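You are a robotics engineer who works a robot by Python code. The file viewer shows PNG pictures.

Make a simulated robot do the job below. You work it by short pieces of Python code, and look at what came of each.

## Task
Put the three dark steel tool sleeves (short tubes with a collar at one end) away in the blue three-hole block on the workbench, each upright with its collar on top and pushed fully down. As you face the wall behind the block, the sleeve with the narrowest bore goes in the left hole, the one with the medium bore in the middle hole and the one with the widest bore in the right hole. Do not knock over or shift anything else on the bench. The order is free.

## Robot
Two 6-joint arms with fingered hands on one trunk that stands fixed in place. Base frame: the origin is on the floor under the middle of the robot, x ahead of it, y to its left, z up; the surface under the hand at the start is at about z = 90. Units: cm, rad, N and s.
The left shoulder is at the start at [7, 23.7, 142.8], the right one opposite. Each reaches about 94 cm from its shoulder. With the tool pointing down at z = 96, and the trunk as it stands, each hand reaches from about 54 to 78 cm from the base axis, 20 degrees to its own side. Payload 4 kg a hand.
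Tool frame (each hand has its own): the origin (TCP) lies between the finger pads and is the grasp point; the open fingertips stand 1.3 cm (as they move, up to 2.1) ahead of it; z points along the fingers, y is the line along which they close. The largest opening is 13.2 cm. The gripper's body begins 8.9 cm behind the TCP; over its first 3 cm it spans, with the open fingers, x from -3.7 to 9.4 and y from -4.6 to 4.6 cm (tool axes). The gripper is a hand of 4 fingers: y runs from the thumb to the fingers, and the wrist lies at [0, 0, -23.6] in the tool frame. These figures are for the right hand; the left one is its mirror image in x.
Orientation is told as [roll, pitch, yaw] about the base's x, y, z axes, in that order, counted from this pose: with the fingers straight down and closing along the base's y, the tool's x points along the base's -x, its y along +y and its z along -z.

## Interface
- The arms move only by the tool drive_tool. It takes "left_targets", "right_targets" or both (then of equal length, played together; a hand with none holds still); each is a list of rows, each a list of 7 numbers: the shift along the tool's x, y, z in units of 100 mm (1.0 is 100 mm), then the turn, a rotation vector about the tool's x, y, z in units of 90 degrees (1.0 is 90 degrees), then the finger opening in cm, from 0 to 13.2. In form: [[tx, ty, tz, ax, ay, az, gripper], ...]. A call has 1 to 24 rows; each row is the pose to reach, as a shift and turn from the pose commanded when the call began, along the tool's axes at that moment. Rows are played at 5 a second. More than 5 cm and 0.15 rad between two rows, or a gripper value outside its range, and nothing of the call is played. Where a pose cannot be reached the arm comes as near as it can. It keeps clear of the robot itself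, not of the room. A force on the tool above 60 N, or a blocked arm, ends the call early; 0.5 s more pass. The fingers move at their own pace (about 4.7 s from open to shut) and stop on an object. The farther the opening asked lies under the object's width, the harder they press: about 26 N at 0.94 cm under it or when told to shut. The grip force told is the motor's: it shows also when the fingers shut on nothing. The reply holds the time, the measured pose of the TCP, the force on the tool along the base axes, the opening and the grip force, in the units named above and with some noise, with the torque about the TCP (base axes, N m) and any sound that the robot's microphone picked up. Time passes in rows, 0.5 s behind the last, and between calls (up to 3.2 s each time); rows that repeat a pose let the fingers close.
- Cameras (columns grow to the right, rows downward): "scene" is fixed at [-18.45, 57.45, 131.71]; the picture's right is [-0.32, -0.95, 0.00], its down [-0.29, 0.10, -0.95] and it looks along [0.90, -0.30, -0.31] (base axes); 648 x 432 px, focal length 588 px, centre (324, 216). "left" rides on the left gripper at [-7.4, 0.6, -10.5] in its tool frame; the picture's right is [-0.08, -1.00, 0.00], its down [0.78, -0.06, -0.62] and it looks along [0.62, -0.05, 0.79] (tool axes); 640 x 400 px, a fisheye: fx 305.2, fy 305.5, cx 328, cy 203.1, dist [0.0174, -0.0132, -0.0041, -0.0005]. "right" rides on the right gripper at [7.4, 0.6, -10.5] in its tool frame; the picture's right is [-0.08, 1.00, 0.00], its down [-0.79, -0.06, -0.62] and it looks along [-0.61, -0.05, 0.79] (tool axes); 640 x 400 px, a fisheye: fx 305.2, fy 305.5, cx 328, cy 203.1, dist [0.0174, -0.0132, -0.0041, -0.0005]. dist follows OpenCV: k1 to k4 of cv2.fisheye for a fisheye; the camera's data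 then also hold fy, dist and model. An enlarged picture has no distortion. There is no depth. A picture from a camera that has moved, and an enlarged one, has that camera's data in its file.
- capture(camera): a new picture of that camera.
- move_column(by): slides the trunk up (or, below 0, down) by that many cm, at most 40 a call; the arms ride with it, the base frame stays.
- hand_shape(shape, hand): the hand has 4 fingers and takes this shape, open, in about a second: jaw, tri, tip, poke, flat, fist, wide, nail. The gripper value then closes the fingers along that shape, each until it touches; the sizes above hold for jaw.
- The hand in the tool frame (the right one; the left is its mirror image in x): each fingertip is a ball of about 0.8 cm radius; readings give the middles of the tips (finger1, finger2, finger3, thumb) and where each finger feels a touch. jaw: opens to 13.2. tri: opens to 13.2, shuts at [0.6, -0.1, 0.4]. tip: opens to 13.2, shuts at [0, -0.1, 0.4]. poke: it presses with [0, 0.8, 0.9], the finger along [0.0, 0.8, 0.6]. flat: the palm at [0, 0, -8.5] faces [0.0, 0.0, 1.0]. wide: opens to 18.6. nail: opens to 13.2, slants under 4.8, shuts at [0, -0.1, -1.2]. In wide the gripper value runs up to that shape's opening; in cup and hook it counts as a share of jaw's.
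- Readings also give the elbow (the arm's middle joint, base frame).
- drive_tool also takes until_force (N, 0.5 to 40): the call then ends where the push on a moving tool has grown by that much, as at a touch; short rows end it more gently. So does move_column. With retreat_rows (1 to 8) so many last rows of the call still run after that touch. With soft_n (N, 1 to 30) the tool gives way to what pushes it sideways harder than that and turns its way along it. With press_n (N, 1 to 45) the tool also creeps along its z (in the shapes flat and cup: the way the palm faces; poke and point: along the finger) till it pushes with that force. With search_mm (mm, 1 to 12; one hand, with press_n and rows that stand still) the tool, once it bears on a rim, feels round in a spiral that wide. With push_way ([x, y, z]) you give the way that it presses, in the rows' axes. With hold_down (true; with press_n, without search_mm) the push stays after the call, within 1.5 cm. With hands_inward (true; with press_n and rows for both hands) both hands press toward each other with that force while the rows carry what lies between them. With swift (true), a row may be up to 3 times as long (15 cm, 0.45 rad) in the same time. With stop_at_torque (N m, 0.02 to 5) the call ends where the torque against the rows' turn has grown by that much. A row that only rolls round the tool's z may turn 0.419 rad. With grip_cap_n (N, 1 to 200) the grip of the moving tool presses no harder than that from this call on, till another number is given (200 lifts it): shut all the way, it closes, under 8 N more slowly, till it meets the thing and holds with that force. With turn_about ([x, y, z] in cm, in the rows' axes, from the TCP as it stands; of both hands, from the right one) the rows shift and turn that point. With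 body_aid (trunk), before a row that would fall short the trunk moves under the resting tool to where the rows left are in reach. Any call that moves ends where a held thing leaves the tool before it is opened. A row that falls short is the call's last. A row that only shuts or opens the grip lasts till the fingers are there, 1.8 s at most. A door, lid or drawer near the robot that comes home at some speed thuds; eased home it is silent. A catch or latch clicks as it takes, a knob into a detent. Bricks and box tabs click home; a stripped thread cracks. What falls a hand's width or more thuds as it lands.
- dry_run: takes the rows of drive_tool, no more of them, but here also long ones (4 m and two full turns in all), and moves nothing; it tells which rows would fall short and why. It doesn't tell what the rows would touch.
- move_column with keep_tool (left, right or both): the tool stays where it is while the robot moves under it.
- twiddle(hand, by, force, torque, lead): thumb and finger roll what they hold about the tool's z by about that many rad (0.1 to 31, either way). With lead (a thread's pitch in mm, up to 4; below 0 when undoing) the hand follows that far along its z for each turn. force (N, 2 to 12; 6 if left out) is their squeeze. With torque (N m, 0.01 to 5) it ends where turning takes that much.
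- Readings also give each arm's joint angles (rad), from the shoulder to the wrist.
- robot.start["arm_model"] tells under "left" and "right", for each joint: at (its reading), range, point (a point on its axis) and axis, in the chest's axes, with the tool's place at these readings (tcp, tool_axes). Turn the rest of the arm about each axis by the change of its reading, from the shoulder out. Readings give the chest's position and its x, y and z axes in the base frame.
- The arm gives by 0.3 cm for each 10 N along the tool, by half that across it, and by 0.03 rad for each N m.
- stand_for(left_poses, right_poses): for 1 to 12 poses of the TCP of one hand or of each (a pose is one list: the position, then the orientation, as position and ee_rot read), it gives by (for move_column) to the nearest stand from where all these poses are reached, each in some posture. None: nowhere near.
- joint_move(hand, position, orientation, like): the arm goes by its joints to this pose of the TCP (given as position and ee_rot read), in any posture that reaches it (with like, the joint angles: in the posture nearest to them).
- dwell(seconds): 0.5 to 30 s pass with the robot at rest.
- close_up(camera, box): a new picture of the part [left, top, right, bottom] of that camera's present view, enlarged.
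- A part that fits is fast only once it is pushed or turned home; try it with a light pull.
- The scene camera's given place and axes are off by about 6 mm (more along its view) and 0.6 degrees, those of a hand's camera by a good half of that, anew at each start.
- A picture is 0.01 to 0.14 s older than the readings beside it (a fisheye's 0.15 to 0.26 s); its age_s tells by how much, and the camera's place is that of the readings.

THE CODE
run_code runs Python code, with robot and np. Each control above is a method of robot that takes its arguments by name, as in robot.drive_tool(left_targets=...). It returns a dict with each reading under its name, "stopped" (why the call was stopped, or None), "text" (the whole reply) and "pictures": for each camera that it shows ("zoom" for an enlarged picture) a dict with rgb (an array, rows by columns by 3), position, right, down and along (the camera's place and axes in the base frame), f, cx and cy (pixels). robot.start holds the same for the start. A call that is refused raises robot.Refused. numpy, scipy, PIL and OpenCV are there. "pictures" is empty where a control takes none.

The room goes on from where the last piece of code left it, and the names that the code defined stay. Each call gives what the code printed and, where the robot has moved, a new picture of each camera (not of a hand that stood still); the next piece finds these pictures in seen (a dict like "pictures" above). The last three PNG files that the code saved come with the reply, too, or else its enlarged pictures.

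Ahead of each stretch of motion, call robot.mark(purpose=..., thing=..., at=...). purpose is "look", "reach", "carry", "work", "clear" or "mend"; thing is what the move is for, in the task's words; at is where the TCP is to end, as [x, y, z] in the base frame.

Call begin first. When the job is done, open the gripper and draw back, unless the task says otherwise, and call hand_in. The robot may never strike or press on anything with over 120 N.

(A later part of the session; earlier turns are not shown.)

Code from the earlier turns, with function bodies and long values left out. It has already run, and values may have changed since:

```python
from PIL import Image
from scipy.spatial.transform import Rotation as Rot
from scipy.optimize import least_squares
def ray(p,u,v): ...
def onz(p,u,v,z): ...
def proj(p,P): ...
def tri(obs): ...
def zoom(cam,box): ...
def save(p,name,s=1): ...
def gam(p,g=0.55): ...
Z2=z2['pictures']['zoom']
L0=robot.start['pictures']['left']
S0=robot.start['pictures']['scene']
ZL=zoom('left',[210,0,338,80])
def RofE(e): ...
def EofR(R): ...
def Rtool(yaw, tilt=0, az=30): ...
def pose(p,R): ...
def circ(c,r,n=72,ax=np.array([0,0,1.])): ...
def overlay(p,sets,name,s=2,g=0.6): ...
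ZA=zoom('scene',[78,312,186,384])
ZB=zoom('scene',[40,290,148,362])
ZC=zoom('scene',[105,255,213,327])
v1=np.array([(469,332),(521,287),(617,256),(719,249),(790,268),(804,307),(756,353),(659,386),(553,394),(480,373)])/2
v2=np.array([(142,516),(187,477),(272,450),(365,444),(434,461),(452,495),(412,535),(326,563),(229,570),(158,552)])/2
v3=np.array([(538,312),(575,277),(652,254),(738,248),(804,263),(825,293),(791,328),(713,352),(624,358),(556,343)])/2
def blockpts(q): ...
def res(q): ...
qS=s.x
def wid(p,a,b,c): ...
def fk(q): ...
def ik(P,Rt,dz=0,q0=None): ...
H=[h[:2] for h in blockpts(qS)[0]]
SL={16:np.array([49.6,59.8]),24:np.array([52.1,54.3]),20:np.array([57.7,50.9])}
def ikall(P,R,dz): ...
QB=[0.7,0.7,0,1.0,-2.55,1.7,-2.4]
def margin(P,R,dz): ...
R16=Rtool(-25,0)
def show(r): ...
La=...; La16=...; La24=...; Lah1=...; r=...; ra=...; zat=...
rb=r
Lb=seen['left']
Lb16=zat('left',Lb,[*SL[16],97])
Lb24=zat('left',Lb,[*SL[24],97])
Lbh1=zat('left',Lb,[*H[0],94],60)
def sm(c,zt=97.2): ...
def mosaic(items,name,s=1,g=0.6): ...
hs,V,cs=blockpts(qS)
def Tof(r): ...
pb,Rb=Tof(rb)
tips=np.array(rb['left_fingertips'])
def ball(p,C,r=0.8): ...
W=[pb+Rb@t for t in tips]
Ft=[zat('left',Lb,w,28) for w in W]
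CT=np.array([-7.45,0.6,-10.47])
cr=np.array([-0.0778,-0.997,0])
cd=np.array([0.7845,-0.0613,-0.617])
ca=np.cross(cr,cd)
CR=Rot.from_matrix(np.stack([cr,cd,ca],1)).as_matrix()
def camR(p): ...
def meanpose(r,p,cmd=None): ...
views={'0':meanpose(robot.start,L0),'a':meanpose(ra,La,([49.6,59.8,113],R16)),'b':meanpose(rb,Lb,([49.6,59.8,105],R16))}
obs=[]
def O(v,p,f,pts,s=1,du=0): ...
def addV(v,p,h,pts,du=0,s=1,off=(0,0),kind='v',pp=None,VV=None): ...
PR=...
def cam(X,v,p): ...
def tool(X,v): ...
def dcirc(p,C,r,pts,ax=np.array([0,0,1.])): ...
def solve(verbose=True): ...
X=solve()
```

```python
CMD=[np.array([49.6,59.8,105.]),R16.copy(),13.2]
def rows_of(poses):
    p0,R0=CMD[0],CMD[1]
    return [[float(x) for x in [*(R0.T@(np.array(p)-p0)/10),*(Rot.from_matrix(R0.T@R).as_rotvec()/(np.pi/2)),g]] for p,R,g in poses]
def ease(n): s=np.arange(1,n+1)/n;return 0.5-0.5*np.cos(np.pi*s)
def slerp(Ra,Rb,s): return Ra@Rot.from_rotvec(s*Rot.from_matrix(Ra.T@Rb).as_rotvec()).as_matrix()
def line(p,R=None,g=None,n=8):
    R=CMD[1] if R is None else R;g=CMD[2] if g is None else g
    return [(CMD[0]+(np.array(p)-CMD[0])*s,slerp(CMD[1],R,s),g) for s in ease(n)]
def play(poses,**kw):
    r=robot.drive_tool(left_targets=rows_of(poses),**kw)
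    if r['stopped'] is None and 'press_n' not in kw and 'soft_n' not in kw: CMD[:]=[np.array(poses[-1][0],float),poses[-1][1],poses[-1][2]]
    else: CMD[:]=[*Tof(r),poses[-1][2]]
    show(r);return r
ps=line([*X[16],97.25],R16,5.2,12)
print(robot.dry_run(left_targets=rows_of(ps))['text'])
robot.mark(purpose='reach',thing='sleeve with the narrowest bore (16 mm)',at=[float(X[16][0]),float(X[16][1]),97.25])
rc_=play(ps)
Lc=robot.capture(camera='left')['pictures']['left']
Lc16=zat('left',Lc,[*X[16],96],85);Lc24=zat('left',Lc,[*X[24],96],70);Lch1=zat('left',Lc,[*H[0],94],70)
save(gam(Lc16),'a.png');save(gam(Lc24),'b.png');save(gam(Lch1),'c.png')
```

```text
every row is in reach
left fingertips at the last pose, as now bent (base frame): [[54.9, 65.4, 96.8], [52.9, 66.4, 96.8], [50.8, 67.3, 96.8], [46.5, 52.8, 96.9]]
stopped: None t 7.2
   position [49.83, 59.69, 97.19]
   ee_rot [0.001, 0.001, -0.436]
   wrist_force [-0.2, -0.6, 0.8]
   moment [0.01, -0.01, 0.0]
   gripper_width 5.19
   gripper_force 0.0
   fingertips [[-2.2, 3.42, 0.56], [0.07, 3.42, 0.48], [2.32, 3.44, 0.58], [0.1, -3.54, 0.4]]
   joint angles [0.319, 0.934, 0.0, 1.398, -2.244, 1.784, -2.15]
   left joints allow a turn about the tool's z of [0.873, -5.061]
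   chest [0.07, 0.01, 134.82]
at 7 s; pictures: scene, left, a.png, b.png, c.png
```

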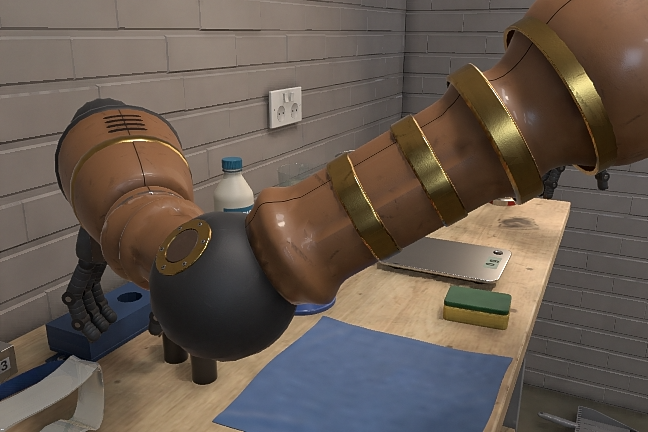

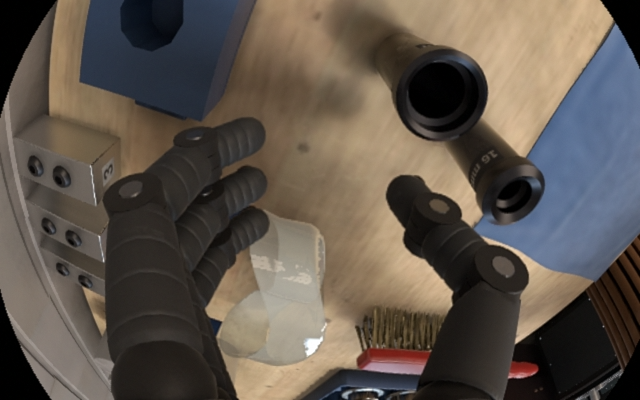

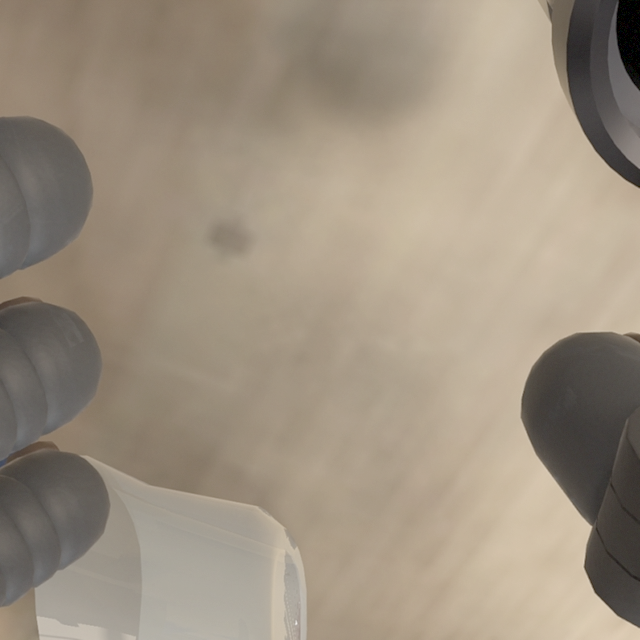

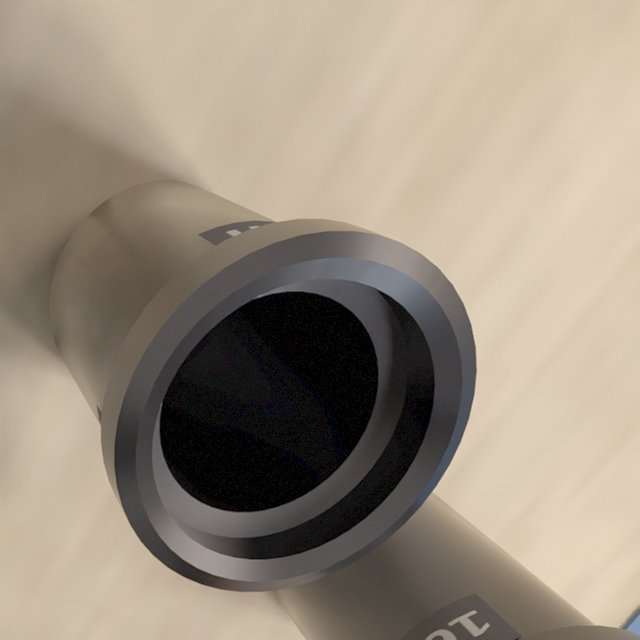

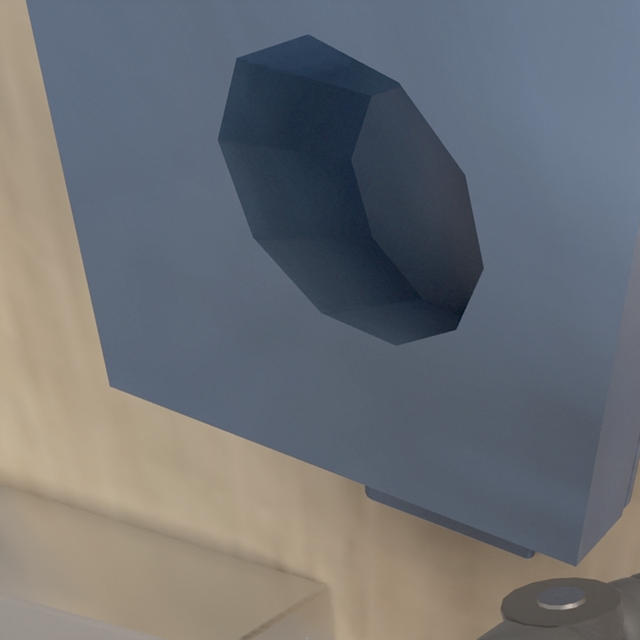

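```python
print(rc_['text'])
views['c']=meanpose(rc_,Lc,CMD[:2])
Sc=robot.capture(camera='scene')['pictures']['scene']
Lc=robot.capture(camera='left')['pictures']['left']
print(onz(cam(X,'c',Lc),514,194,97.5),onz(cam(X,'s',Sc),204.5,379,X['zb'][0]))
n16=onz(cam(X,'c',Lc),514,194,97.5)
Lc16=zat('left',Lc,[*n16[:2],95.5],62)
Sc16=zoom('scene',[135,325,243,397])
save(gam(Lc16),'a.png',1.5);save(gam(Sc16),'b.png',1.5);save(Lc,'c.png',2)
```

```text
time_s: 7.2
left_position: [49.83, 59.69, 97.19]
left_ee_rot: [0.001, 0.001, -0.436]
left_wrist_force: [-0.2, -0.6, 0.8]
left_moment: [0.01, -0.01, 0.0]
left_gripper_width: 5.19
left_gripper_force: 0.0
left_shape: jaw
left_fingertips: [[-2.2, 3.42, 0.56], [0.07, 3.42, 0.48], [2.32, 3.44, 0.58], [0.1, -3.54, 0.4]]
left_joint angles: [0.319, 0.934, 0.0, 1.398, -2.244, 1.784, -2.15]
left_elbow: [16.56, 52.49, 115.69]
right_position: [70.02, -23.66, 103.03]
right_ee_rot: [-0.001, -0.001, 0.0]
right_wrist_force: [-0.5, -0.1, -1.1]
right_moment: [-0.01, -0.01, 0.0]
right_gripper_width: 13.18
right_gripper_force: 0.0
right_shape: jaw
right_fingertips: [[2.26, 7.35, 0.48], [0.02, 7.34, 0.47], [-2.32, 7.44, 0.48], [0.04, -7.57, 0.37]]
right_joint angles: [0.922, 0.0, 0.0, 1.073, 0.0, -1.993, -1.571]
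right_elbow: [37.42, -23.75, 115.63]
left joints allow a turn about the tool's z of: [0.873, -5.061]
trunk travel left (down, up): [-83.0, 11.0]
chest position: [0.07, 0.01, 134.82]
chest axes: [[1.0, 0.0001, -0.0004], [-0.0001, 1.0, -0.0001], [0.0004, 0.0001, 1.0]]
[46.88 51.39 97.5 ] [46.16 51.31 90.48]
at 7 s; pictures: a.png, b.png, c.png
```

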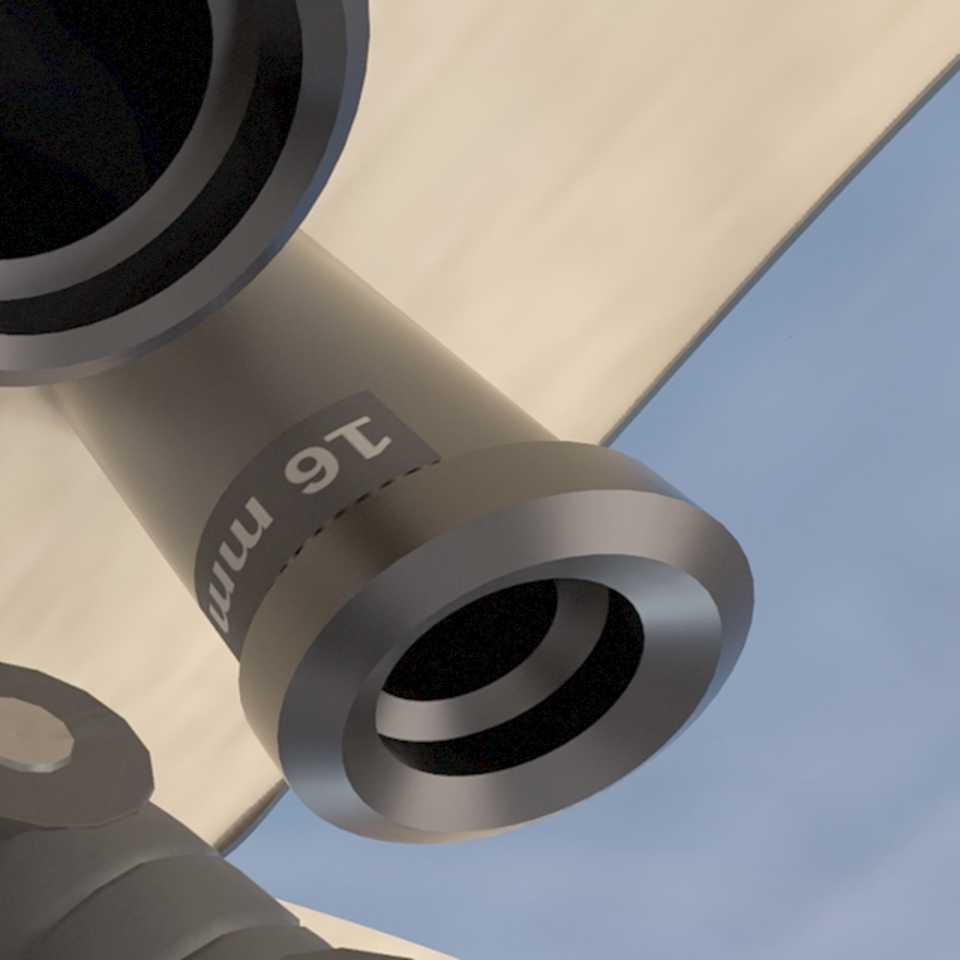

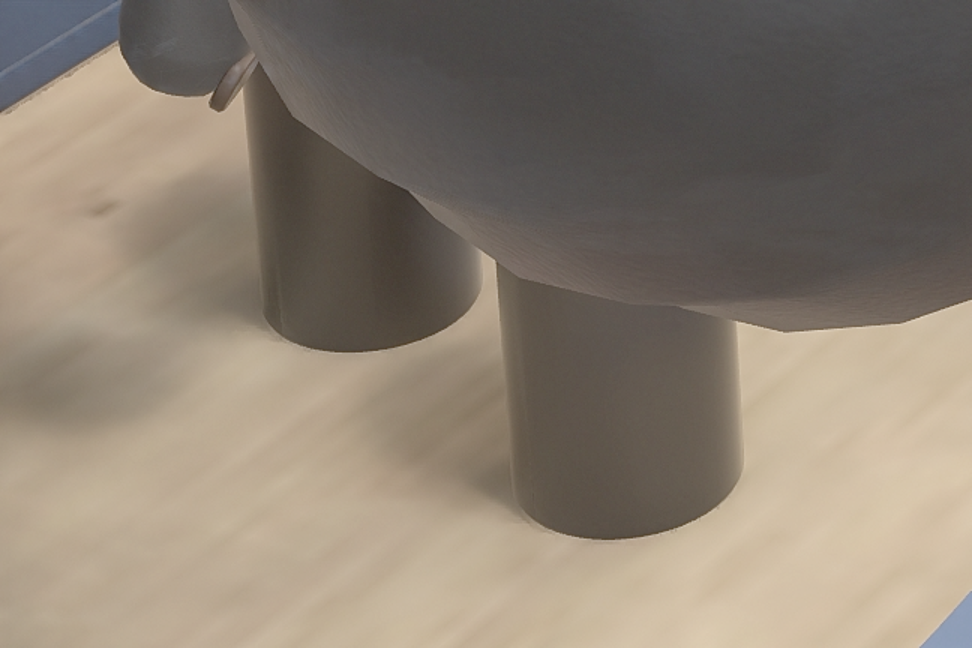

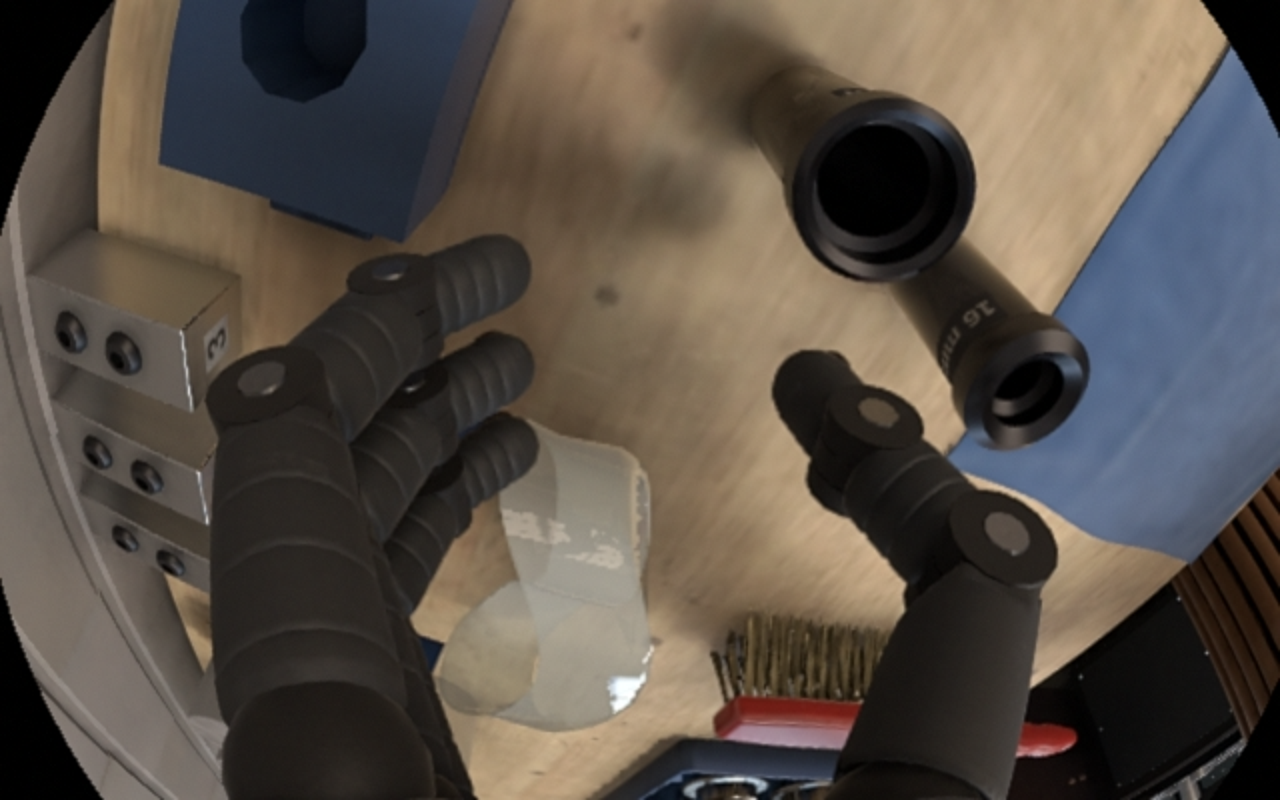

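```python
PR['16n']=(n16[:2],[3,3])
O('c',Lc16,('ce','16n'),[(278,745),(754,598),(590,490),(440,842)],1.5);O('c',Lc16,('ri','16n'),[(342,745),(722,640),(585,554),(460,831)],1.5);O('c',Lc16,('cb','16n'),[(239,685),(550,440)],1.5)
O('s',Sc16,('ba','16n'),[(610,539),(530,517),(725,500)],1.5)
O('c',Lc24,('ce',24),[(476,372),(114,450),(252,590),(350,232)]);O('c',Lc24,('cb',24),[(101,425),(315,218)]);O('c',Lc24,('ba',24),[(165,181),(50,300)])
O('c',Lch1,('c',0),(110,386));O('c',Lch1,('c',1),(577,566))
hs,V,cs=blockpts(X['bl'])
addV('c',Lch1,0,[(236,58),(309,35),(399,83),(465,175),(483,267),(456,329),(398,344),(321,312),(253,238),(218,140)],pp=cam(X,'c',Lch1))
addV('c',Lch1,0,[(369,96),(351,160),(370,236),(420,302)],pp=cam(X,'c',Lch1),kind='vb',VV=V[0]-[0,0,3.2])
X=solve()
```

```text
big s ('ce', 16) [ 0.51  2.64 -0.67]
  big c ('vb', 0, 9) [ 0.92 -3.38]
sc [-0.871  0.368  0.072 -0.007 -0.008 -0.003] +- [0.352 0.267 0.205 0.001 0.001 0.003]
hc [-0.076 -0.007  0.072  0.003 -0.002 -0.002] +- [0.114 0.083 0.153 0.002 0.002 0.003]
zb [90.281] +- [0.197]
sl [7.238 1.571 1.841 0.285 1.083 1.442] +- [0.039 0.014 0.008 0.012 0.018 0.007]
16 [49.703 59.697] +- [0.119 0.091]
20 [58.197 50.711] +- [0.12  0.093]
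24 [52.329 54.131] +- [0.114 0.086]
bl [64.934 59.455 94.261 -0.783  6.972 22.907  7.988  1.835  1.416  3.188] +- [0.117 0.103 0.187 0.004 0.034 0.101 0.036 0.008 0.004 0.026]
hd [3.104] +- [0.029]
16n [46.368 51.19 ] +- [0.123 0.09 ]
v0 [-0.011 -0.009 -0.003 -0.     0.    -0.   ] +- [0.042 0.043 0.046 0.001 0.001 0.001]
va [-0.075  0.026 -0.011  0.002  0.001  0.006] +- [0.038 0.034 0.04  0.002 0.001 0.001]
vb [ 0.048 -0.006 -0.035 -0.001 -0.    -0.002] +- [0.034 0.03  0.034 0.001 0.001 0.001]
vc [ 0.034 -0.013  0.052 -0.001 -0.001 -0.001] +- [0.035 0.032 0.048 0.001 0.001 0.001]
holes [array([59.99, 64.37, 94.26]), array([64.93, 59.45, 94.26]), array([69.87, 54.53, 94.26])]
at 7 s; pictures: none, as the robot has not moved
```

```python
def ss(t,a,b): u=np.clip((t-a)/(b-a),0,1);return 0.5-0.5*np.cos(np.pi*u)
def arc(p,R,ztop,g=None,n=16,up=0.4,h0=0.25,h1=1.0,dn=0.7,gfrom=0.0):
    g=CMD[2] if g is None else g;p=np.array(p,float);out=[]
    for t in np.arange(1,n+1)/n:
        s=ss(t,h0,h1);q=CMD[0]+(p-CMD[0])*s
        q[2]=CMD[0][2]+(ztop-CMD[0][2])*ss(t,0,up)+(p[2]-ztop)*ss(t,dn,1)
        out.append((q,slerp(CMD[1],R,s),g if t>=gfrom else CMD[2]))
    return out
Rg=Rtool(12,0)
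ps=arc([*X['16n'],100.6],Rg,101.3,n=14)
d=robot.dry_run(left_targets=rows_of(ps+[(np.array([*X['16n'],97.3]),Rg,5.2)]));print(d['text'])
print(ik(np.array([*X['16n'],101.3]),Rg,-8,QB))
if d['text'].startswith('every row'):
    robot.mark(purpose='reach',thing='sleeve with the narrowest bore (16 mm)',at=[float(X['16n'][0]),float(X['16n'][1]),97.3])
    rd=play(ps)
    Ld=robot.capture(camera='left')['pictures']['left'];views['d']=meanpose(rd,Ld,CMD[:2])
    Ld16=zat('left',Ld,[*X['16n'],95],75);Ld24=zat('left',Ld,[*X[24],96],70)
    def sm(c):
        zb=X['zb'][0];Hh,rb_,rc,ch_,cl,rr=X['sl'];return [circ([*c,zb],rb_),circ([*c,zb+Hh-ch_],rc),circ([*c,zb+Hh],rr)]
    mosaic([(cam(X,'d',Ld16),sm(X['16n'])),(cam(X,'d',Ld24),sm(X[24]))],'a.png')
```

```text
every row is in reach
left fingertips at the last pose, as now bent (base frame): [[47.9, 55.0, 96.8], [45.7, 54.5, 96.8], [43.4, 54.0, 96.8], [47.1, 47.7, 96.9]]
(array([ 0.16,  1.04,  0.  ,  1.78, -2.06,  1.83, -1.18]), np.float64(9.056054466141135e-14), array([ 13.07,  54.62, 117.48]))
stopped: None t 10.3
   position [46.49, 51.4, 100.73]
   ee_rot [0.002, 0.001, 0.21]
   wrist_force [0.1, 0.1, 0.0]
   moment [0.01, -0.03, 0.01]
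   gripper_width 5.19
   gripper_force 0.0
   fingertips [[-2.2, 3.42, 0.56], [0.07, 3.42, 0.48], [2.32, 3.44, 0.58], [0.1, -3.54, 0.4]]
   joint angles [0.162, 1.023, 0.0, 1.766, -2.084, 1.831, -1.19]
   left joints allow a turn about the tool's z of [1.745, -4.189]
   chest [0.06, 0.02, 134.82]
at 10 s; pictures: scene, left, a.png
```

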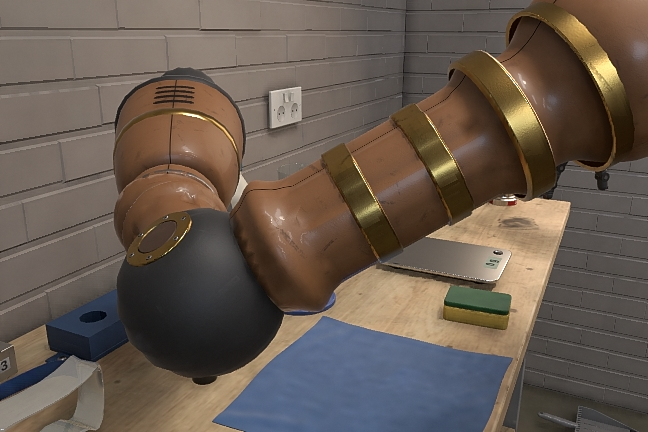

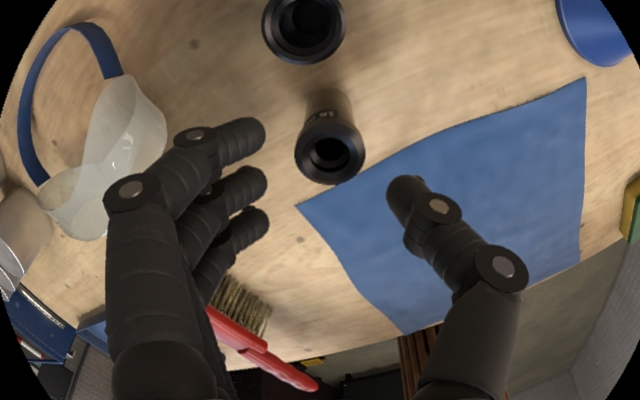

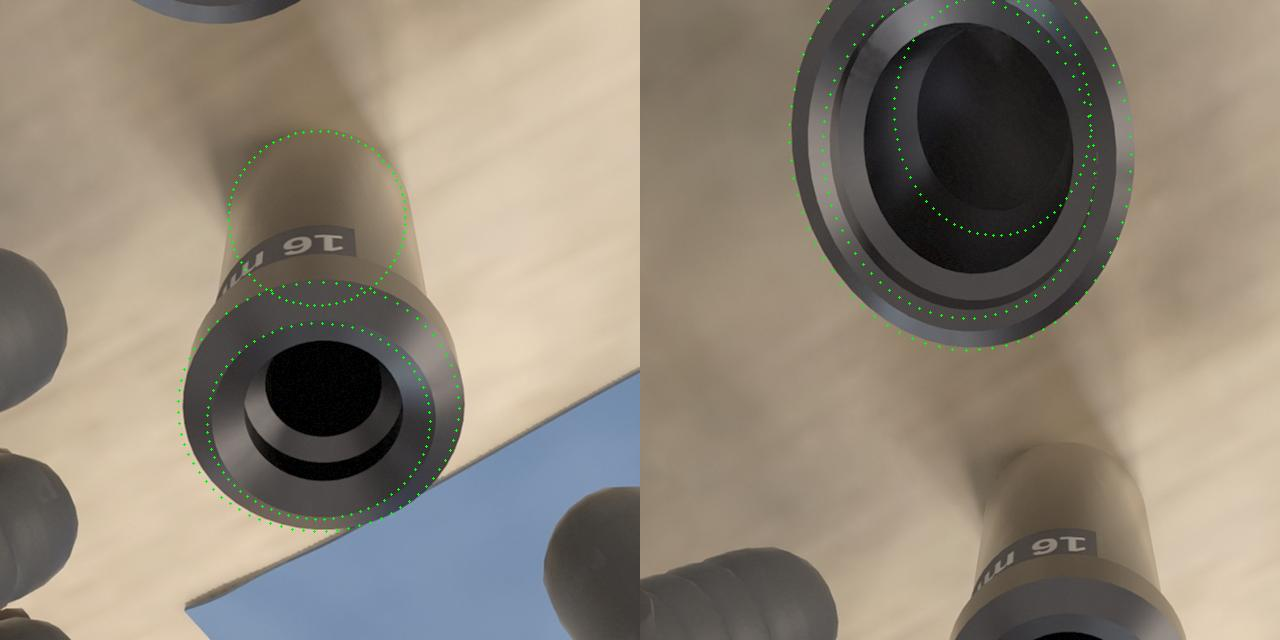

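```python
def cmp(r,p):
    t1,R1=Tof(r);R2=camR(p)@CR.T;t2=p['position']-R2@CT
    t3,R3,_=fk(r['left_joint angles']);A=np.array(r['chest axes']).T;t3=A@t3+np.array(r['chest position'])
    print('read',t1,np.degrees(EofR(R1)),'pic',t2,np.degrees(EofR(R2)),'fk',t3,np.degrees(EofR(A@R3)))
for r_,p in ((robot.start,L0),(ra,La),(rb,Lb),(rc_,Lc),(rd,Ld),(rd,seen['left']),(rd,robot.capture(camera='left')['pictures']['left'])): cmp(r_,p)
print(rd['pictures'].keys())
O('d',Ld16,('ce','16n'),[(183,405),(465,405),(324,529)]);O('d',Ld16,('ba','16n'),[(320,130)])
O('d',Ld24,('ce',24),[(792,130),(1134,150),(972,347)],1,640)
views['c']=meanpose(rc_,Lc);views['d']=meanpose(rd,Ld);views['a']=meanpose(ra,La);views['b']=meanpose(rb,Lb)
X=solve()
```

```text
read [ 44.28  51.47 117.31] [ 0.   -0.06  0.  ] pic [ 44.3   51.48 117.3 ] [ 0.02 -0.02 -0.  ] fk [ 44.31  51.47 117.48] [-0.05  0.04  0.09]
read [ 49.77  59.86 112.99] [ -0.17  -0.17 -25.21] pic [ 49.78  59.76 112.86] [ -0.08  -0.1  -25.19] fk [ 49.57  59.97 113.01] [ -0.08  -0.13 -25.22]
read [ 49.62  59.82 105.07] [  0.17  -0.06 -24.98] pic [ 49.63  59.79 105.06] [ -0.06  -0.11 -25.  ] fk [ 49.58  59.83 105.12] [ -0.02  -0.1  -24.97]
read [49.83 59.69 97.19] [  0.06   0.06 -24.98] pic [49.78 59.68 97.2 ] [  0.01  -0.14 -25.11] fk [49.78 59.67 97.28] [ -0.04  -0.04 -25.07]
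read [ 46.49  51.4  100.73] [ 0.11  0.06 12.03] pic [ 46.66  51.35 100.53] [ 0.1  -0.03 12.02] fk [ 46.49  51.27 100.62] [ 0.07 -0.06 11.98]
read [ 46.49  51.4  100.73] [ 0.11  0.06 12.03] pic [ 46.66  51.35 100.53] [ 0.1  -0.03 12.02] fk [ 46.49  51.27 100.62] [ 0.07 -0.06 11.98]
read [ 46.49  51.4  100.73] [ 0.11  0.06 12.03] pic [ 46.66  51.35 100.53] [ 0.1  -0.03 12.02] fk [ 46.49  51.27 100.62] [ 0.07 -0.06 11.98]
dict_keys([])
  big s ('ce', 16) [ 0.46  2.66 -0.67]
  big c ('vb', 0, 9) [ 0.91 -3.42]
sc [-0.834  0.365  0.063 -0.007 -0.008 -0.002] +- [0.338 0.267 0.2   0.001 0.001 0.003]
hc [-0.059  0.033  0.082  0.003 -0.001 -0.002] +- [0.083 0.073 0.146 0.002 0.002 0.003]
zb [90.273] +- [0.189]
sl [7.236 1.569 1.841 0.284 1.081 1.441] +- [0.039 0.014 0.008 0.012 0.018 0.007]
16 [49.735 59.742] +- [0.092 0.078]
20 [58.237 50.762] +- [0.092 0.079]
24 [52.365 54.18 ] +- [0.084 0.073]
bl [64.965 59.51  94.252 -0.783  6.972 22.907  7.987  1.835  1.417  3.189] +- [0.089 0.087 0.179 0.003 0.033 0.099 0.035 0.008 0.004 0.026]
hd [3.105] +- [0.028]
16n [46.405 51.225] +- [0.096 0.078]
v0 [ 0.026 -0.002 -0.006 -0.    -0.    -0.   ] +- [0.04  0.038 0.046 0.001 0.001 0.001]
va [-0.105  0.035  0.008  0.002  0.001  0.008] +- [0.041 0.035 0.04  0.002 0.001 0.001]
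vb [ 0.068 -0.003 -0.061 -0.001  0.    -0.001] +- [0.036 0.031 0.033 0.001 0.001 0.001]
vc [ 0.041 -0.021  0.071 -0.001 -0.     0.   ] +- [0.036 0.032 0.045 0.001 0.001 0.001]
vd [-0.048 -0.009 -0.009  0.    -0.    -0.002] +- [0.042 0.041 0.039 0.001 0.001 0.002]
holes [array([60.02, 64.43, 94.25]), array([64.97, 59.51, 94.25]), array([69.91, 54.59, 94.25])]
at 10 s; pictures: none, as the robot has not moved
```

```python
CMD[0]=tool(X,'d')[0]
re=play(line([*X['16n'],97.25],Rg,5.2,6))
Le=robot.capture(camera='left')['pictures']['left'];views['e']=meanpose(re,Le,CMD[:2])
BOX=[248,110,408,270]
Le16=zoom('left',BOX)
mosaic([(cam(X,'e',Le16),sm(X['16n']))],'a.png',1.5)
```

```text
stopped: None t 12.0
   position [46.2, 51.1, 97.17]
   ee_rot [0.002, 0.001, 0.21]
   wrist_force [-0.3, -0.1, 0.3]
   moment [-0.01, -0.02, -0.01]
   gripper_width 5.19
   gripper_force 0.0
   fingertips [[-2.2, 3.42, 0.56], [0.07, 3.42, 0.48], [2.32, 3.44, 0.58], [0.1, -3.54, 0.4]]
   joint angles [0.117, 0.977, 0.0, 1.744, -2.142, 1.784, -1.216]
   left joints allow a turn about the tool's z of [1.745, -4.189]
   chest [0.05, 0.01, 134.82]
at 12 s; pictures: scene, left, a.png
```

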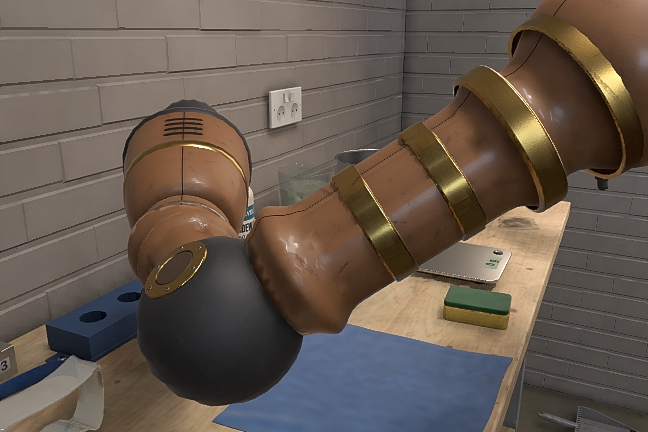

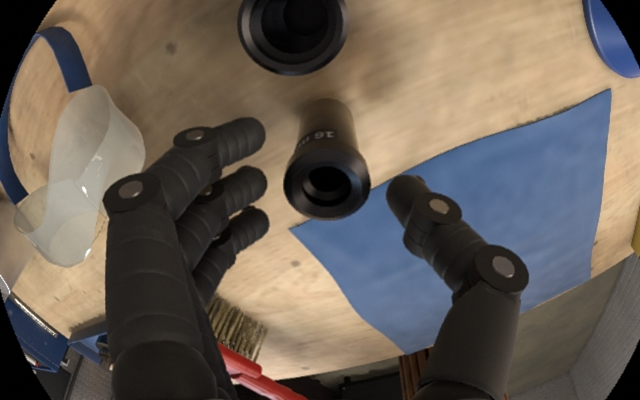

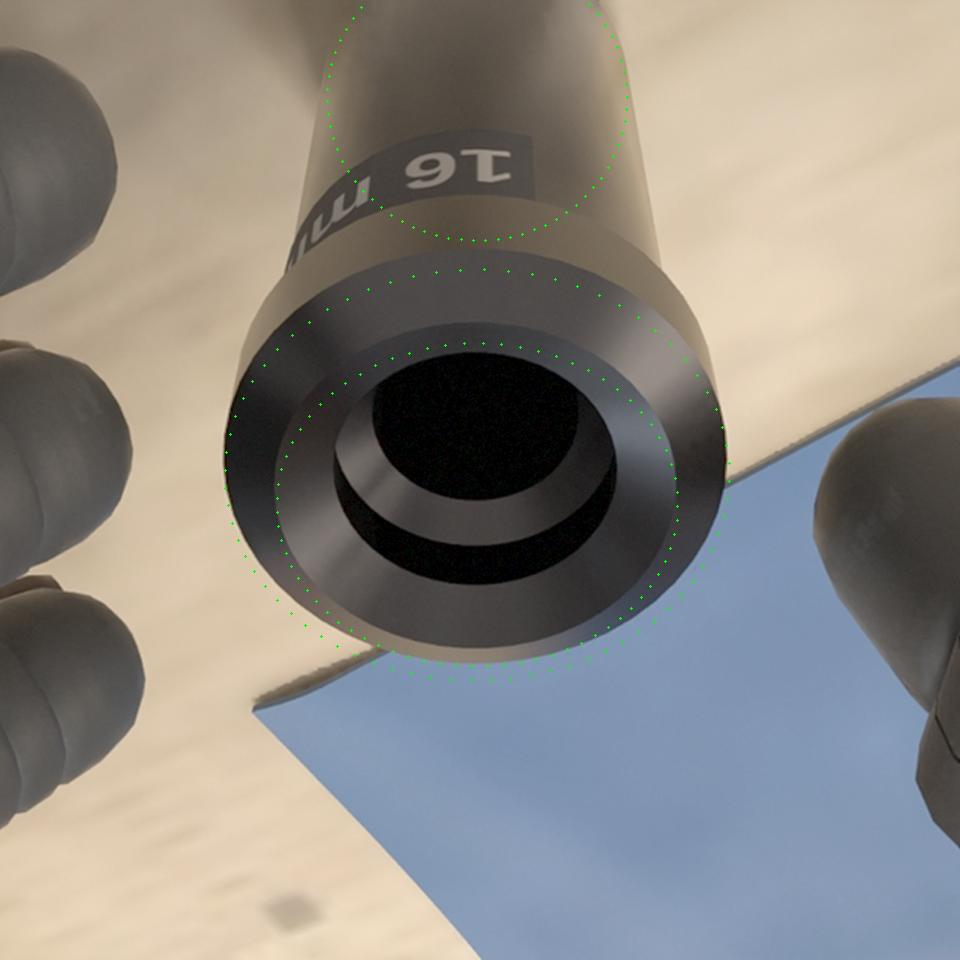

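```python
cmp(re,Le)
views['e']=meanpose(re,Le)
O('e',Le16,('ce','16n'),[(224,450),(727,450),(476,249),(476,663)],1.5);O('e',Le16,('ri','16n'),[(476,323),(476,648)],1.5);O('e',Le16,('cb','16n'),[(476,195)],1.5)
X=solve()
t,R=tool(X,'e');print(t,R.T@(np.array([*X['16n'],X['zb'][0]+X['sl'][0]-0.68])-t))
```

```text
read [46.2  51.1  97.17] [ 0.11  0.06 12.03] pic [46.38 51.22 97.1 ] [ 0.12 -0.03 11.96] fk [46.19 51.09 97.21] [ 0.09  0.02 11.95]
  big s ('ce', 16) [ 0.47  2.68 -0.67]
  big c ('vb', 0, 9) [ 0.91 -3.4 ]
sc [-1.045  0.373  0.064 -0.007 -0.008 -0.002] +- [0.312 0.271 0.2   0.001 0.001 0.003]
hc [-0.029  0.062  0.097  0.003 -0.002 -0.003] +- [0.074 0.07  0.146 0.002 0.002 0.003]
zb [90.169] +- [0.179]
sl [7.254 1.574 1.846 0.284 1.084 1.445] +- [0.037 0.014 0.007 0.011 0.016 0.007]
16 [49.711 59.79 ] +- [0.083 0.075]
20 [58.239 50.791] +- [0.084 0.074]
24 [52.35  54.214] +- [0.074 0.069]
bl [64.983 59.565 94.16  -0.782  6.99  22.968  8.009  1.84   1.417  3.197] +- [0.08  0.081 0.172 0.004 0.031 0.092 0.033 0.008 0.004 0.025]
hd [3.112] +- [0.028]
16n [46.375 51.25 ] +- [0.085 0.074]
v0 [ 0.033 -0.005 -0.005 -0.    -0.001 -0.   ] +- [0.039 0.036 0.046 0.001 0.001 0.001]
va [-0.1    0.036  0.009  0.002  0.001  0.008] +- [0.042 0.035 0.041 0.002 0.001 0.001]
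vb [ 0.075 -0.001 -0.081 -0.001  0.    -0.001] +- [0.037 0.03  0.031 0.001 0.001 0.001]
vc [ 0.05  -0.018  0.031 -0.001 -0.     0.   ] +- [0.037 0.032 0.037 0.001 0.001 0.001]
vd [-0.023 -0.001 -0.035  0.    -0.    -0.002] +- [0.034 0.032 0.038 0.001 0.001 0.002]
ve [-0.041 -0.012  0.076 -0.     0.     0.   ] +- [0.037 0.033 0.043 0.001 0.001 0.001]
holes [array([60.02, 64.49, 94.16]), array([64.98, 59.56, 94.16]), array([69.94, 54.64, 94.16])]
[46.25 51.15 97.21] [-0.15  0.07  0.47]
at 12 s; pictures: none, as the robot has not moved
```

```python
CMD[0]=tool(X,'e')[0]
tp=CMD[0]+Rg@np.array([-0.2,0.06,0])
rf=play([(tp,Rg,4.4),(tp,Rg,0),(tp,Rg,0),(tp,Rg,0)],grip_cap_n=20)
Lf16=zoom('left',BOX);save(gam(Lf16),'a.png',1.5)
```

```text
stopped: None t 15.5
   position [46.54, 51.19, 97.15]
   ee_rot [0.002, 0.001, 0.21]
   wrist_force [0.1, 0.6, -0.1]
   moment [0.02, -0.02, 0.02]
   gripper_width 2.15
   gripper_force 19.8
   fingertips [[-2.37, 0.73, 0.5], [0.04, 2.53, 0.48], [2.33, 0.71, 0.54], [-0.01, -2.51, 0.3]]
   joint angles [0.126, 0.969, 0.0, 1.738, -2.152, 1.791, -1.22]
   left_mean force [-0.1, 0.06, 0.22]
   left_touch [[-1.81, 0.46, 0.5], [-0.01, 1.86, 0.51], [1.79, 0.5, 0.51], [0.05, -1.75, 0.31]]
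   right_mean force [0.01, 0.04, 0.17]
   left joints allow a turn about the tool's z of [1.745, -4.189]
   chest [0.06, 0.02, 134.84]
at 16 s; pictures: scene, left, a.png
```

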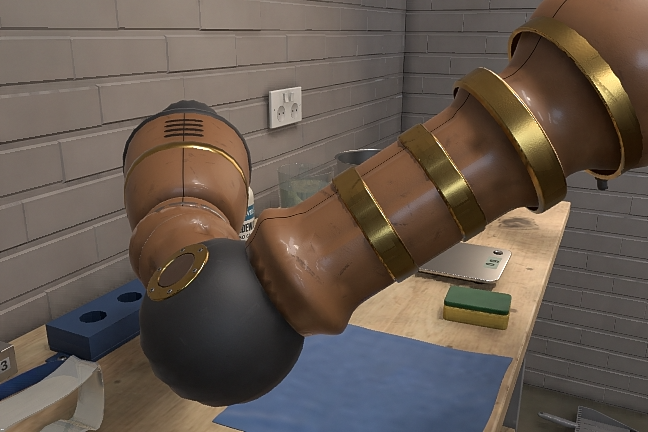

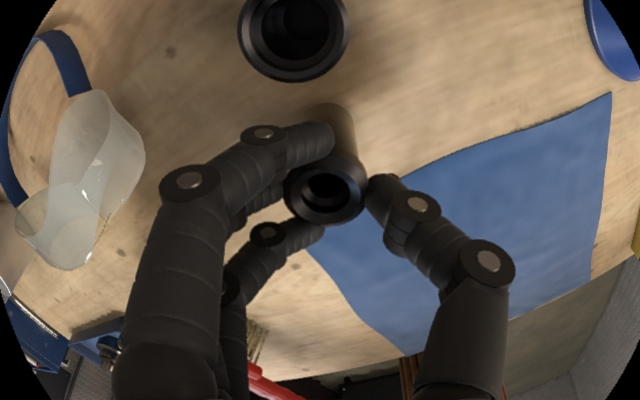

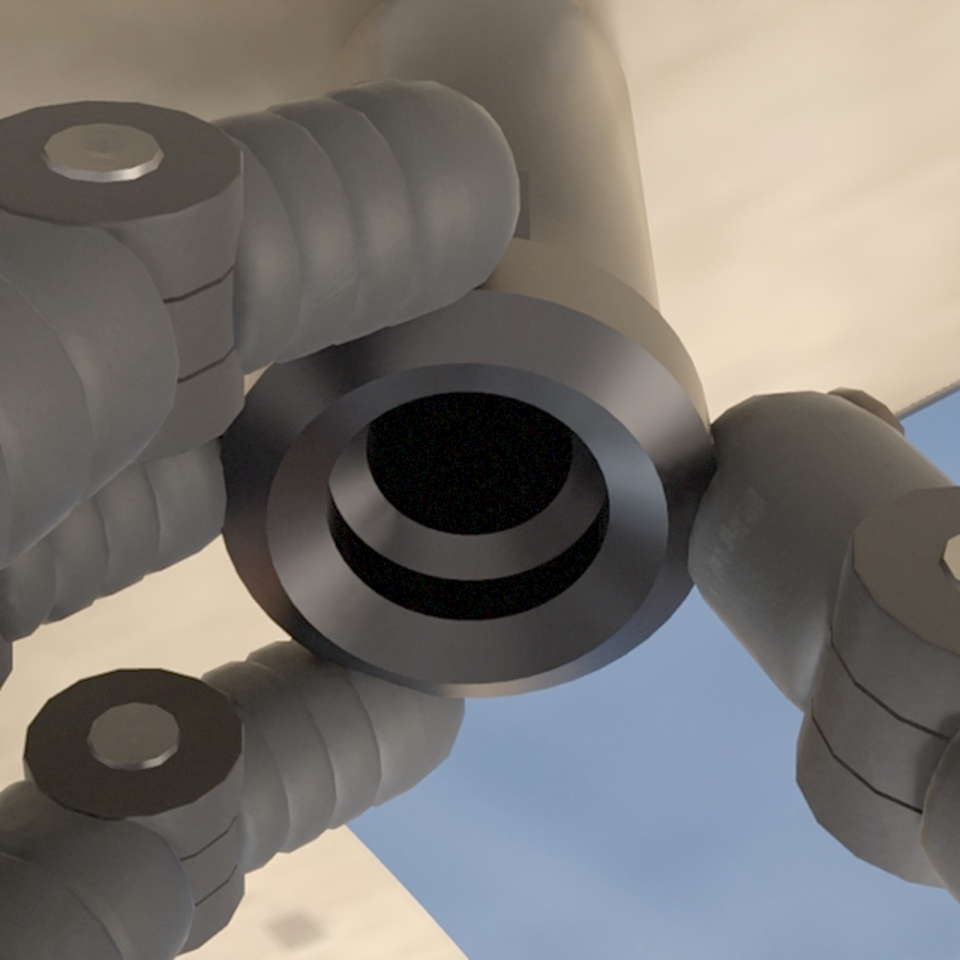

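```python
BOX2=[248,80,408,240]
Lf2=zoom('left',BOX2)
H=[h[:2] for h in blockpts(X['bl'])[0]]
ps=arc([*H[0],102.4],R16,106.3,n=22,up=0.38,h0=0.28,h1=0.95,dn=0.68)
d=robot.dry_run(left_targets=rows_of(ps+[(np.array([*H[0],97.8]),R16,0)]));print(d['text'])
print('gap to 24',[(round(np.linalg.norm(p[:2]-X[24])-3.45,1),round(p[2]-7.1-97.5,1)) for p,_,_ in ps])
if d['text'].startswith('every row'):
    robot.mark(purpose='carry',thing='sleeve with the narrowest bore (16 mm) to the left hole',at=[float(H[0][0]),float(H[0][1]),98.0])
    rg_=play(ps)
    Lg=robot.capture(camera='left')['pictures']['left'];views['g']=meanpose(rg_,Lg);cmp(rg_,Lg)
    Lg2=zoom('left',BOX2);Lgh2=zat('left',Lg,[*H[1],94.2],60);Lgw=zoom('left',[200,20,460,280])
    hs,V,cs=blockpts(X['bl'])
    mosaic([(Lf2,[]),(cam(X,'g',Lg2),V+[cs])],'a.png');mosaic([(cam(X,'g',Lgh2),V+[cs]),(cam(X,'g',Lgw),V+[cs])],'b.png')
```

```text
every row is in reach
left fingertips at the last pose, as now bent (base frame): [[62.4, 64.1, 97.3], [61.1, 66.7, 97.3], [58.2, 66.0, 97.3], [59.0, 62.1, 97.5]]
gap to 24 [(np.float64(3.2), np.float64(-7.1)), (np.float64(3.2), np.float64(-6.2)), (np.float64(3.2), np.float64(-4.8)), (np.float64(3.2), np.float64(-3.2)), (np.float64(3.2), np.float64(-1.5)), (np.float64(3.2), np.float64(0.0)), (np.float64(3.0), np.float64(1.1)), (np.float64(2.5), np.float64(1.7)), (np.float64(1.6), np.float64(1.7)), (np.float64(0.4), np.float64(1.7)), (np.float64(-0.8), np.float64(1.7)), (np.float64(-1.4), np.float64(1.7)), (np.float64(-0.5), np.float64(1.7)), (np.float64(1.1), np.float64(1.7)), (np.float64(3.0), np.float64(1.7)), (np.float64(4.7), np.float64(1.5)), (np.float64(6.3), np.float64(0.9)), (np.float64(7.6), np.float64(0.2)), (np.float64(8.6), np.float64(-0.7)), (np.float64(9.2), np.float64(-1.5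)), (np.float64(9.4), np.float64(-2.0)), (np.float64(9.4), np.float64(-2.2))]
stopped: None t 20.4
   position [59.85, 64.54, 102.46]
   ee_rot [-0.003, 0.0, -0.431]
   wrist_force [0.1, -0.7, -2.8]
   moment [0.02, 0.0, 0.0]
   gripper_width 2.21
   gripper_force 20.3
   fingertips [[-2.37, 0.73, 0.5], [-0.06, 2.37, 0.52], [2.33, 0.71, 0.54], [-0.01, -2.51, 0.3]]
   joint angles [0.937, 0.707, 0.0, 0.754, -2.737, 1.799, -2.51]
   left_touch [[-1.8, 0.5, 0.48], [0.0, 1.91, 0.53], [1.85, 0.48, 0.52], [-0.01, -1.81, 0.27]]
   left joints allow a turn about the tool's z of [0.349, -5.411]
   chest [0.07, 0.03, 134.84]
read [ 59.85  64.54 102.46] [ -0.17   0.   -24.69] pic [ 60.    64.46 102.37] [ -0.1    0.11 -24.62] fk [ 59.8   64.52 102.4 ] [ -0.13   0.16 -24.74]
at 20 s; pictures: scene, left, a.png, b.png
```

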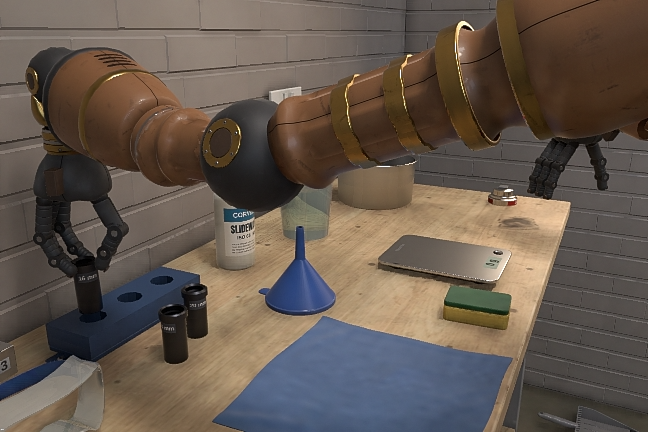

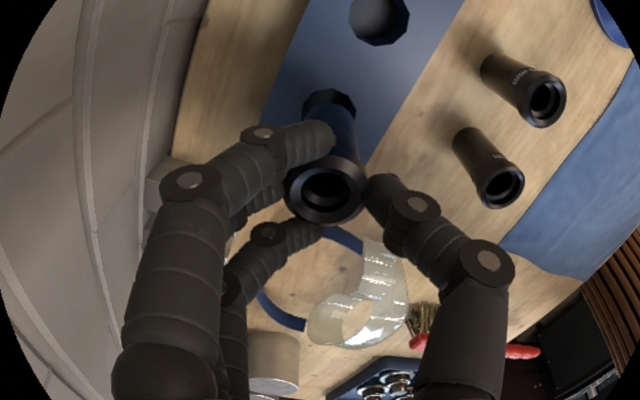

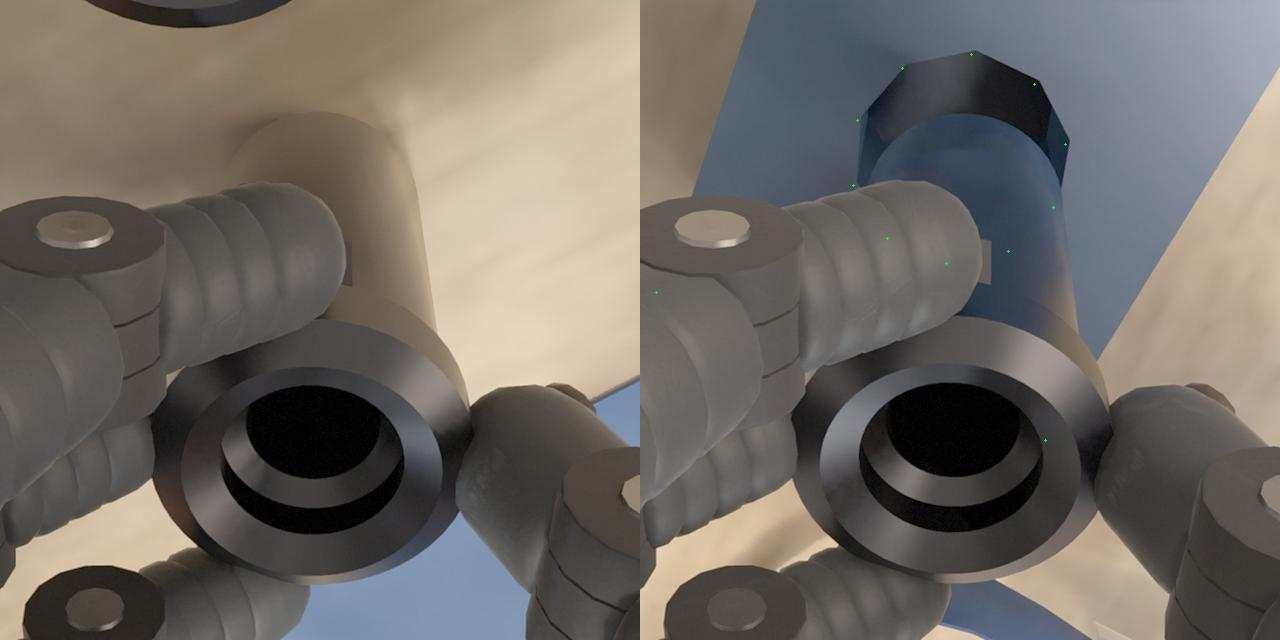

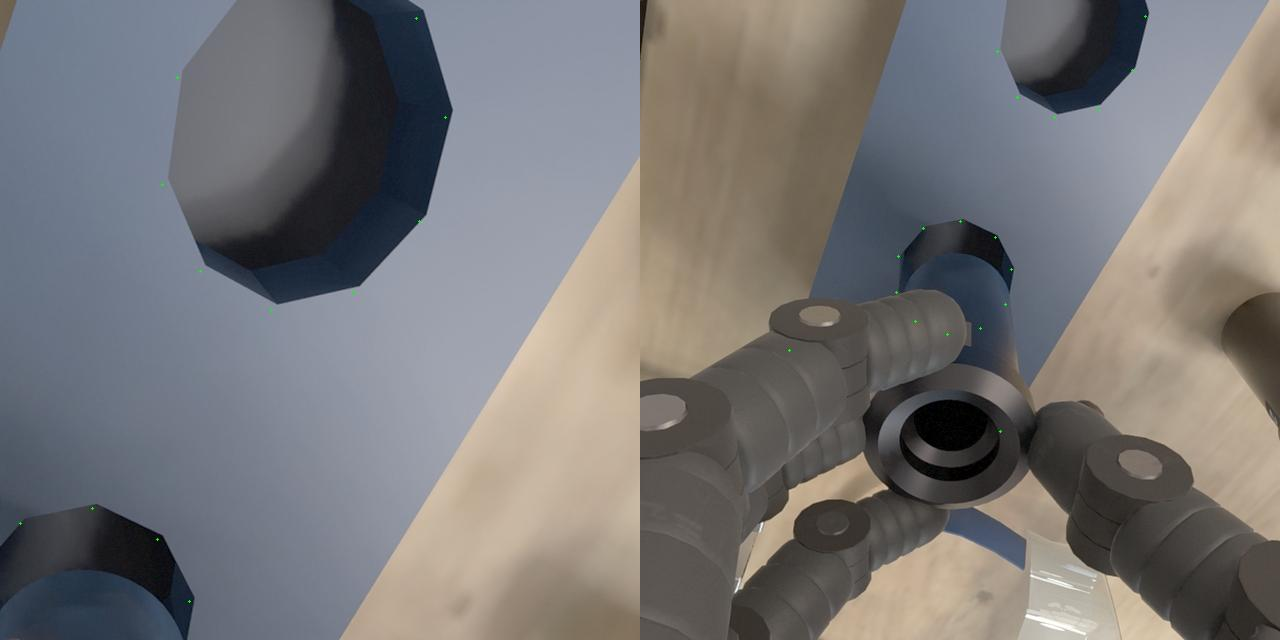

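```python
addV('g',Lg2,0,[(861,117),(906,65),(976,50),(1039,81),(1070,141)],640,pp=cam(X,'g',Lg2))
addV('g',Lgh2,1,[(182,71),(169,178),(206,265),(277,304),(360,286),(426,215),(452,110),(423,11)],pp=cam(X,'g',Lgh2))
X=solve(False);hs,V,cs=blockpts(X['bl']);print(hs,X['zb'],X['hc'],X['vg'])
def held(v,ob,prior=None):
    t,R=tool(X,v);Hh,rb_,rc,ch_,cl,rr=X['sl']
    def f(x):
        ax=np.array([x[3],x[4],1]);ax/=np.linalg.norm(ax);out=[x[3:]/0.05]
        for vv,p,k,pts in ob:
            z,r={'ce':(Hh-ch_,rc),'ri':(Hh,rr),'ba':(0,rb_),'cb':(Hh-cl,rc),'side':(0,rb_)}[k];q=cam(X,vv,p)
            if k=='side':
                for uv in pts:
                    d=ray(q,*uv);n=np.cross(d,ax);n/=np.linalg.norm(n);e=x[:3]-q['position']
                    out.append([(abs(e@n)-r)*q['f']/np.linalg.norm(e)])
            else: out.append(dcirc(q,x[:3]+ax*z,r,np.array(pts,float),ax))
        return np.concatenate(out)
    s=least_squares(f,[*(t-[0,0,7.05] if prior is None else prior),0,0],x_scale=[1,1,1,.1,.1]);print('foot',s.x[:3],'lean deg',np.degrees(s.x[3:]),'res',s.fun[2:].round(1),'tcp',t)
    return s.x
hx=held('g',[('g',Lg2,'ce',[(153,440),(312,316),(312,583),(470,420)]),('g',Lg2,'ri',[(179,468),(441,468),(312,364),(312,574)]),('g',Lg2,'ba',[(322,113),(262,135),(390,141)]),('g',Lg2,'side',[(424,215),(436,310)])])
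def hm(x):
    Hh,rb_,rc,ch_,cl,rr=X['sl'];ax=np.array([x[3],x[4],1]);ax/=np.linalg.norm(ax)
    return [circ(x[:3],rb_,72,ax),circ(x[:3]+ax*(Hh-ch_),rc,72,ax)]
Sg=zoom('scene',[35,250,155,330])
mosaic([(cam(X,'s',Sg),V+hm(hx))],'a.png',2)
Lg20=zat('left',Lg,[*X[20],95],60);Lg24=zat('left',Lg,[*X[24],95],60)
mosaic([(cam(X,'g',Lg20),sm(X[20])),(cam(X,'g',Lg24),sm(X[24]))],'b.png')
```

```text
[array([60.03, 64.46, 94.17]), array([64.99, 59.52, 94.17]), array([69.94, 54.58, 94.17])] [90.18] [-0.02  0.05  0.1   0.   -0.   -0.  ] [-0.01  0.05 -0.01  0.   -0.   -0.  ]
foot [59.73 64.54 95.47] lean deg [1.16 1.29] res [-3.5  0.6  0.2 -0.7  2.8 -0.3  0.2  0.4  1.2  0.3 -1.7  0.8  1.1] tcp [ 59.91  64.55 102.41]
at 20 s; pictures: a.png, b.png
```

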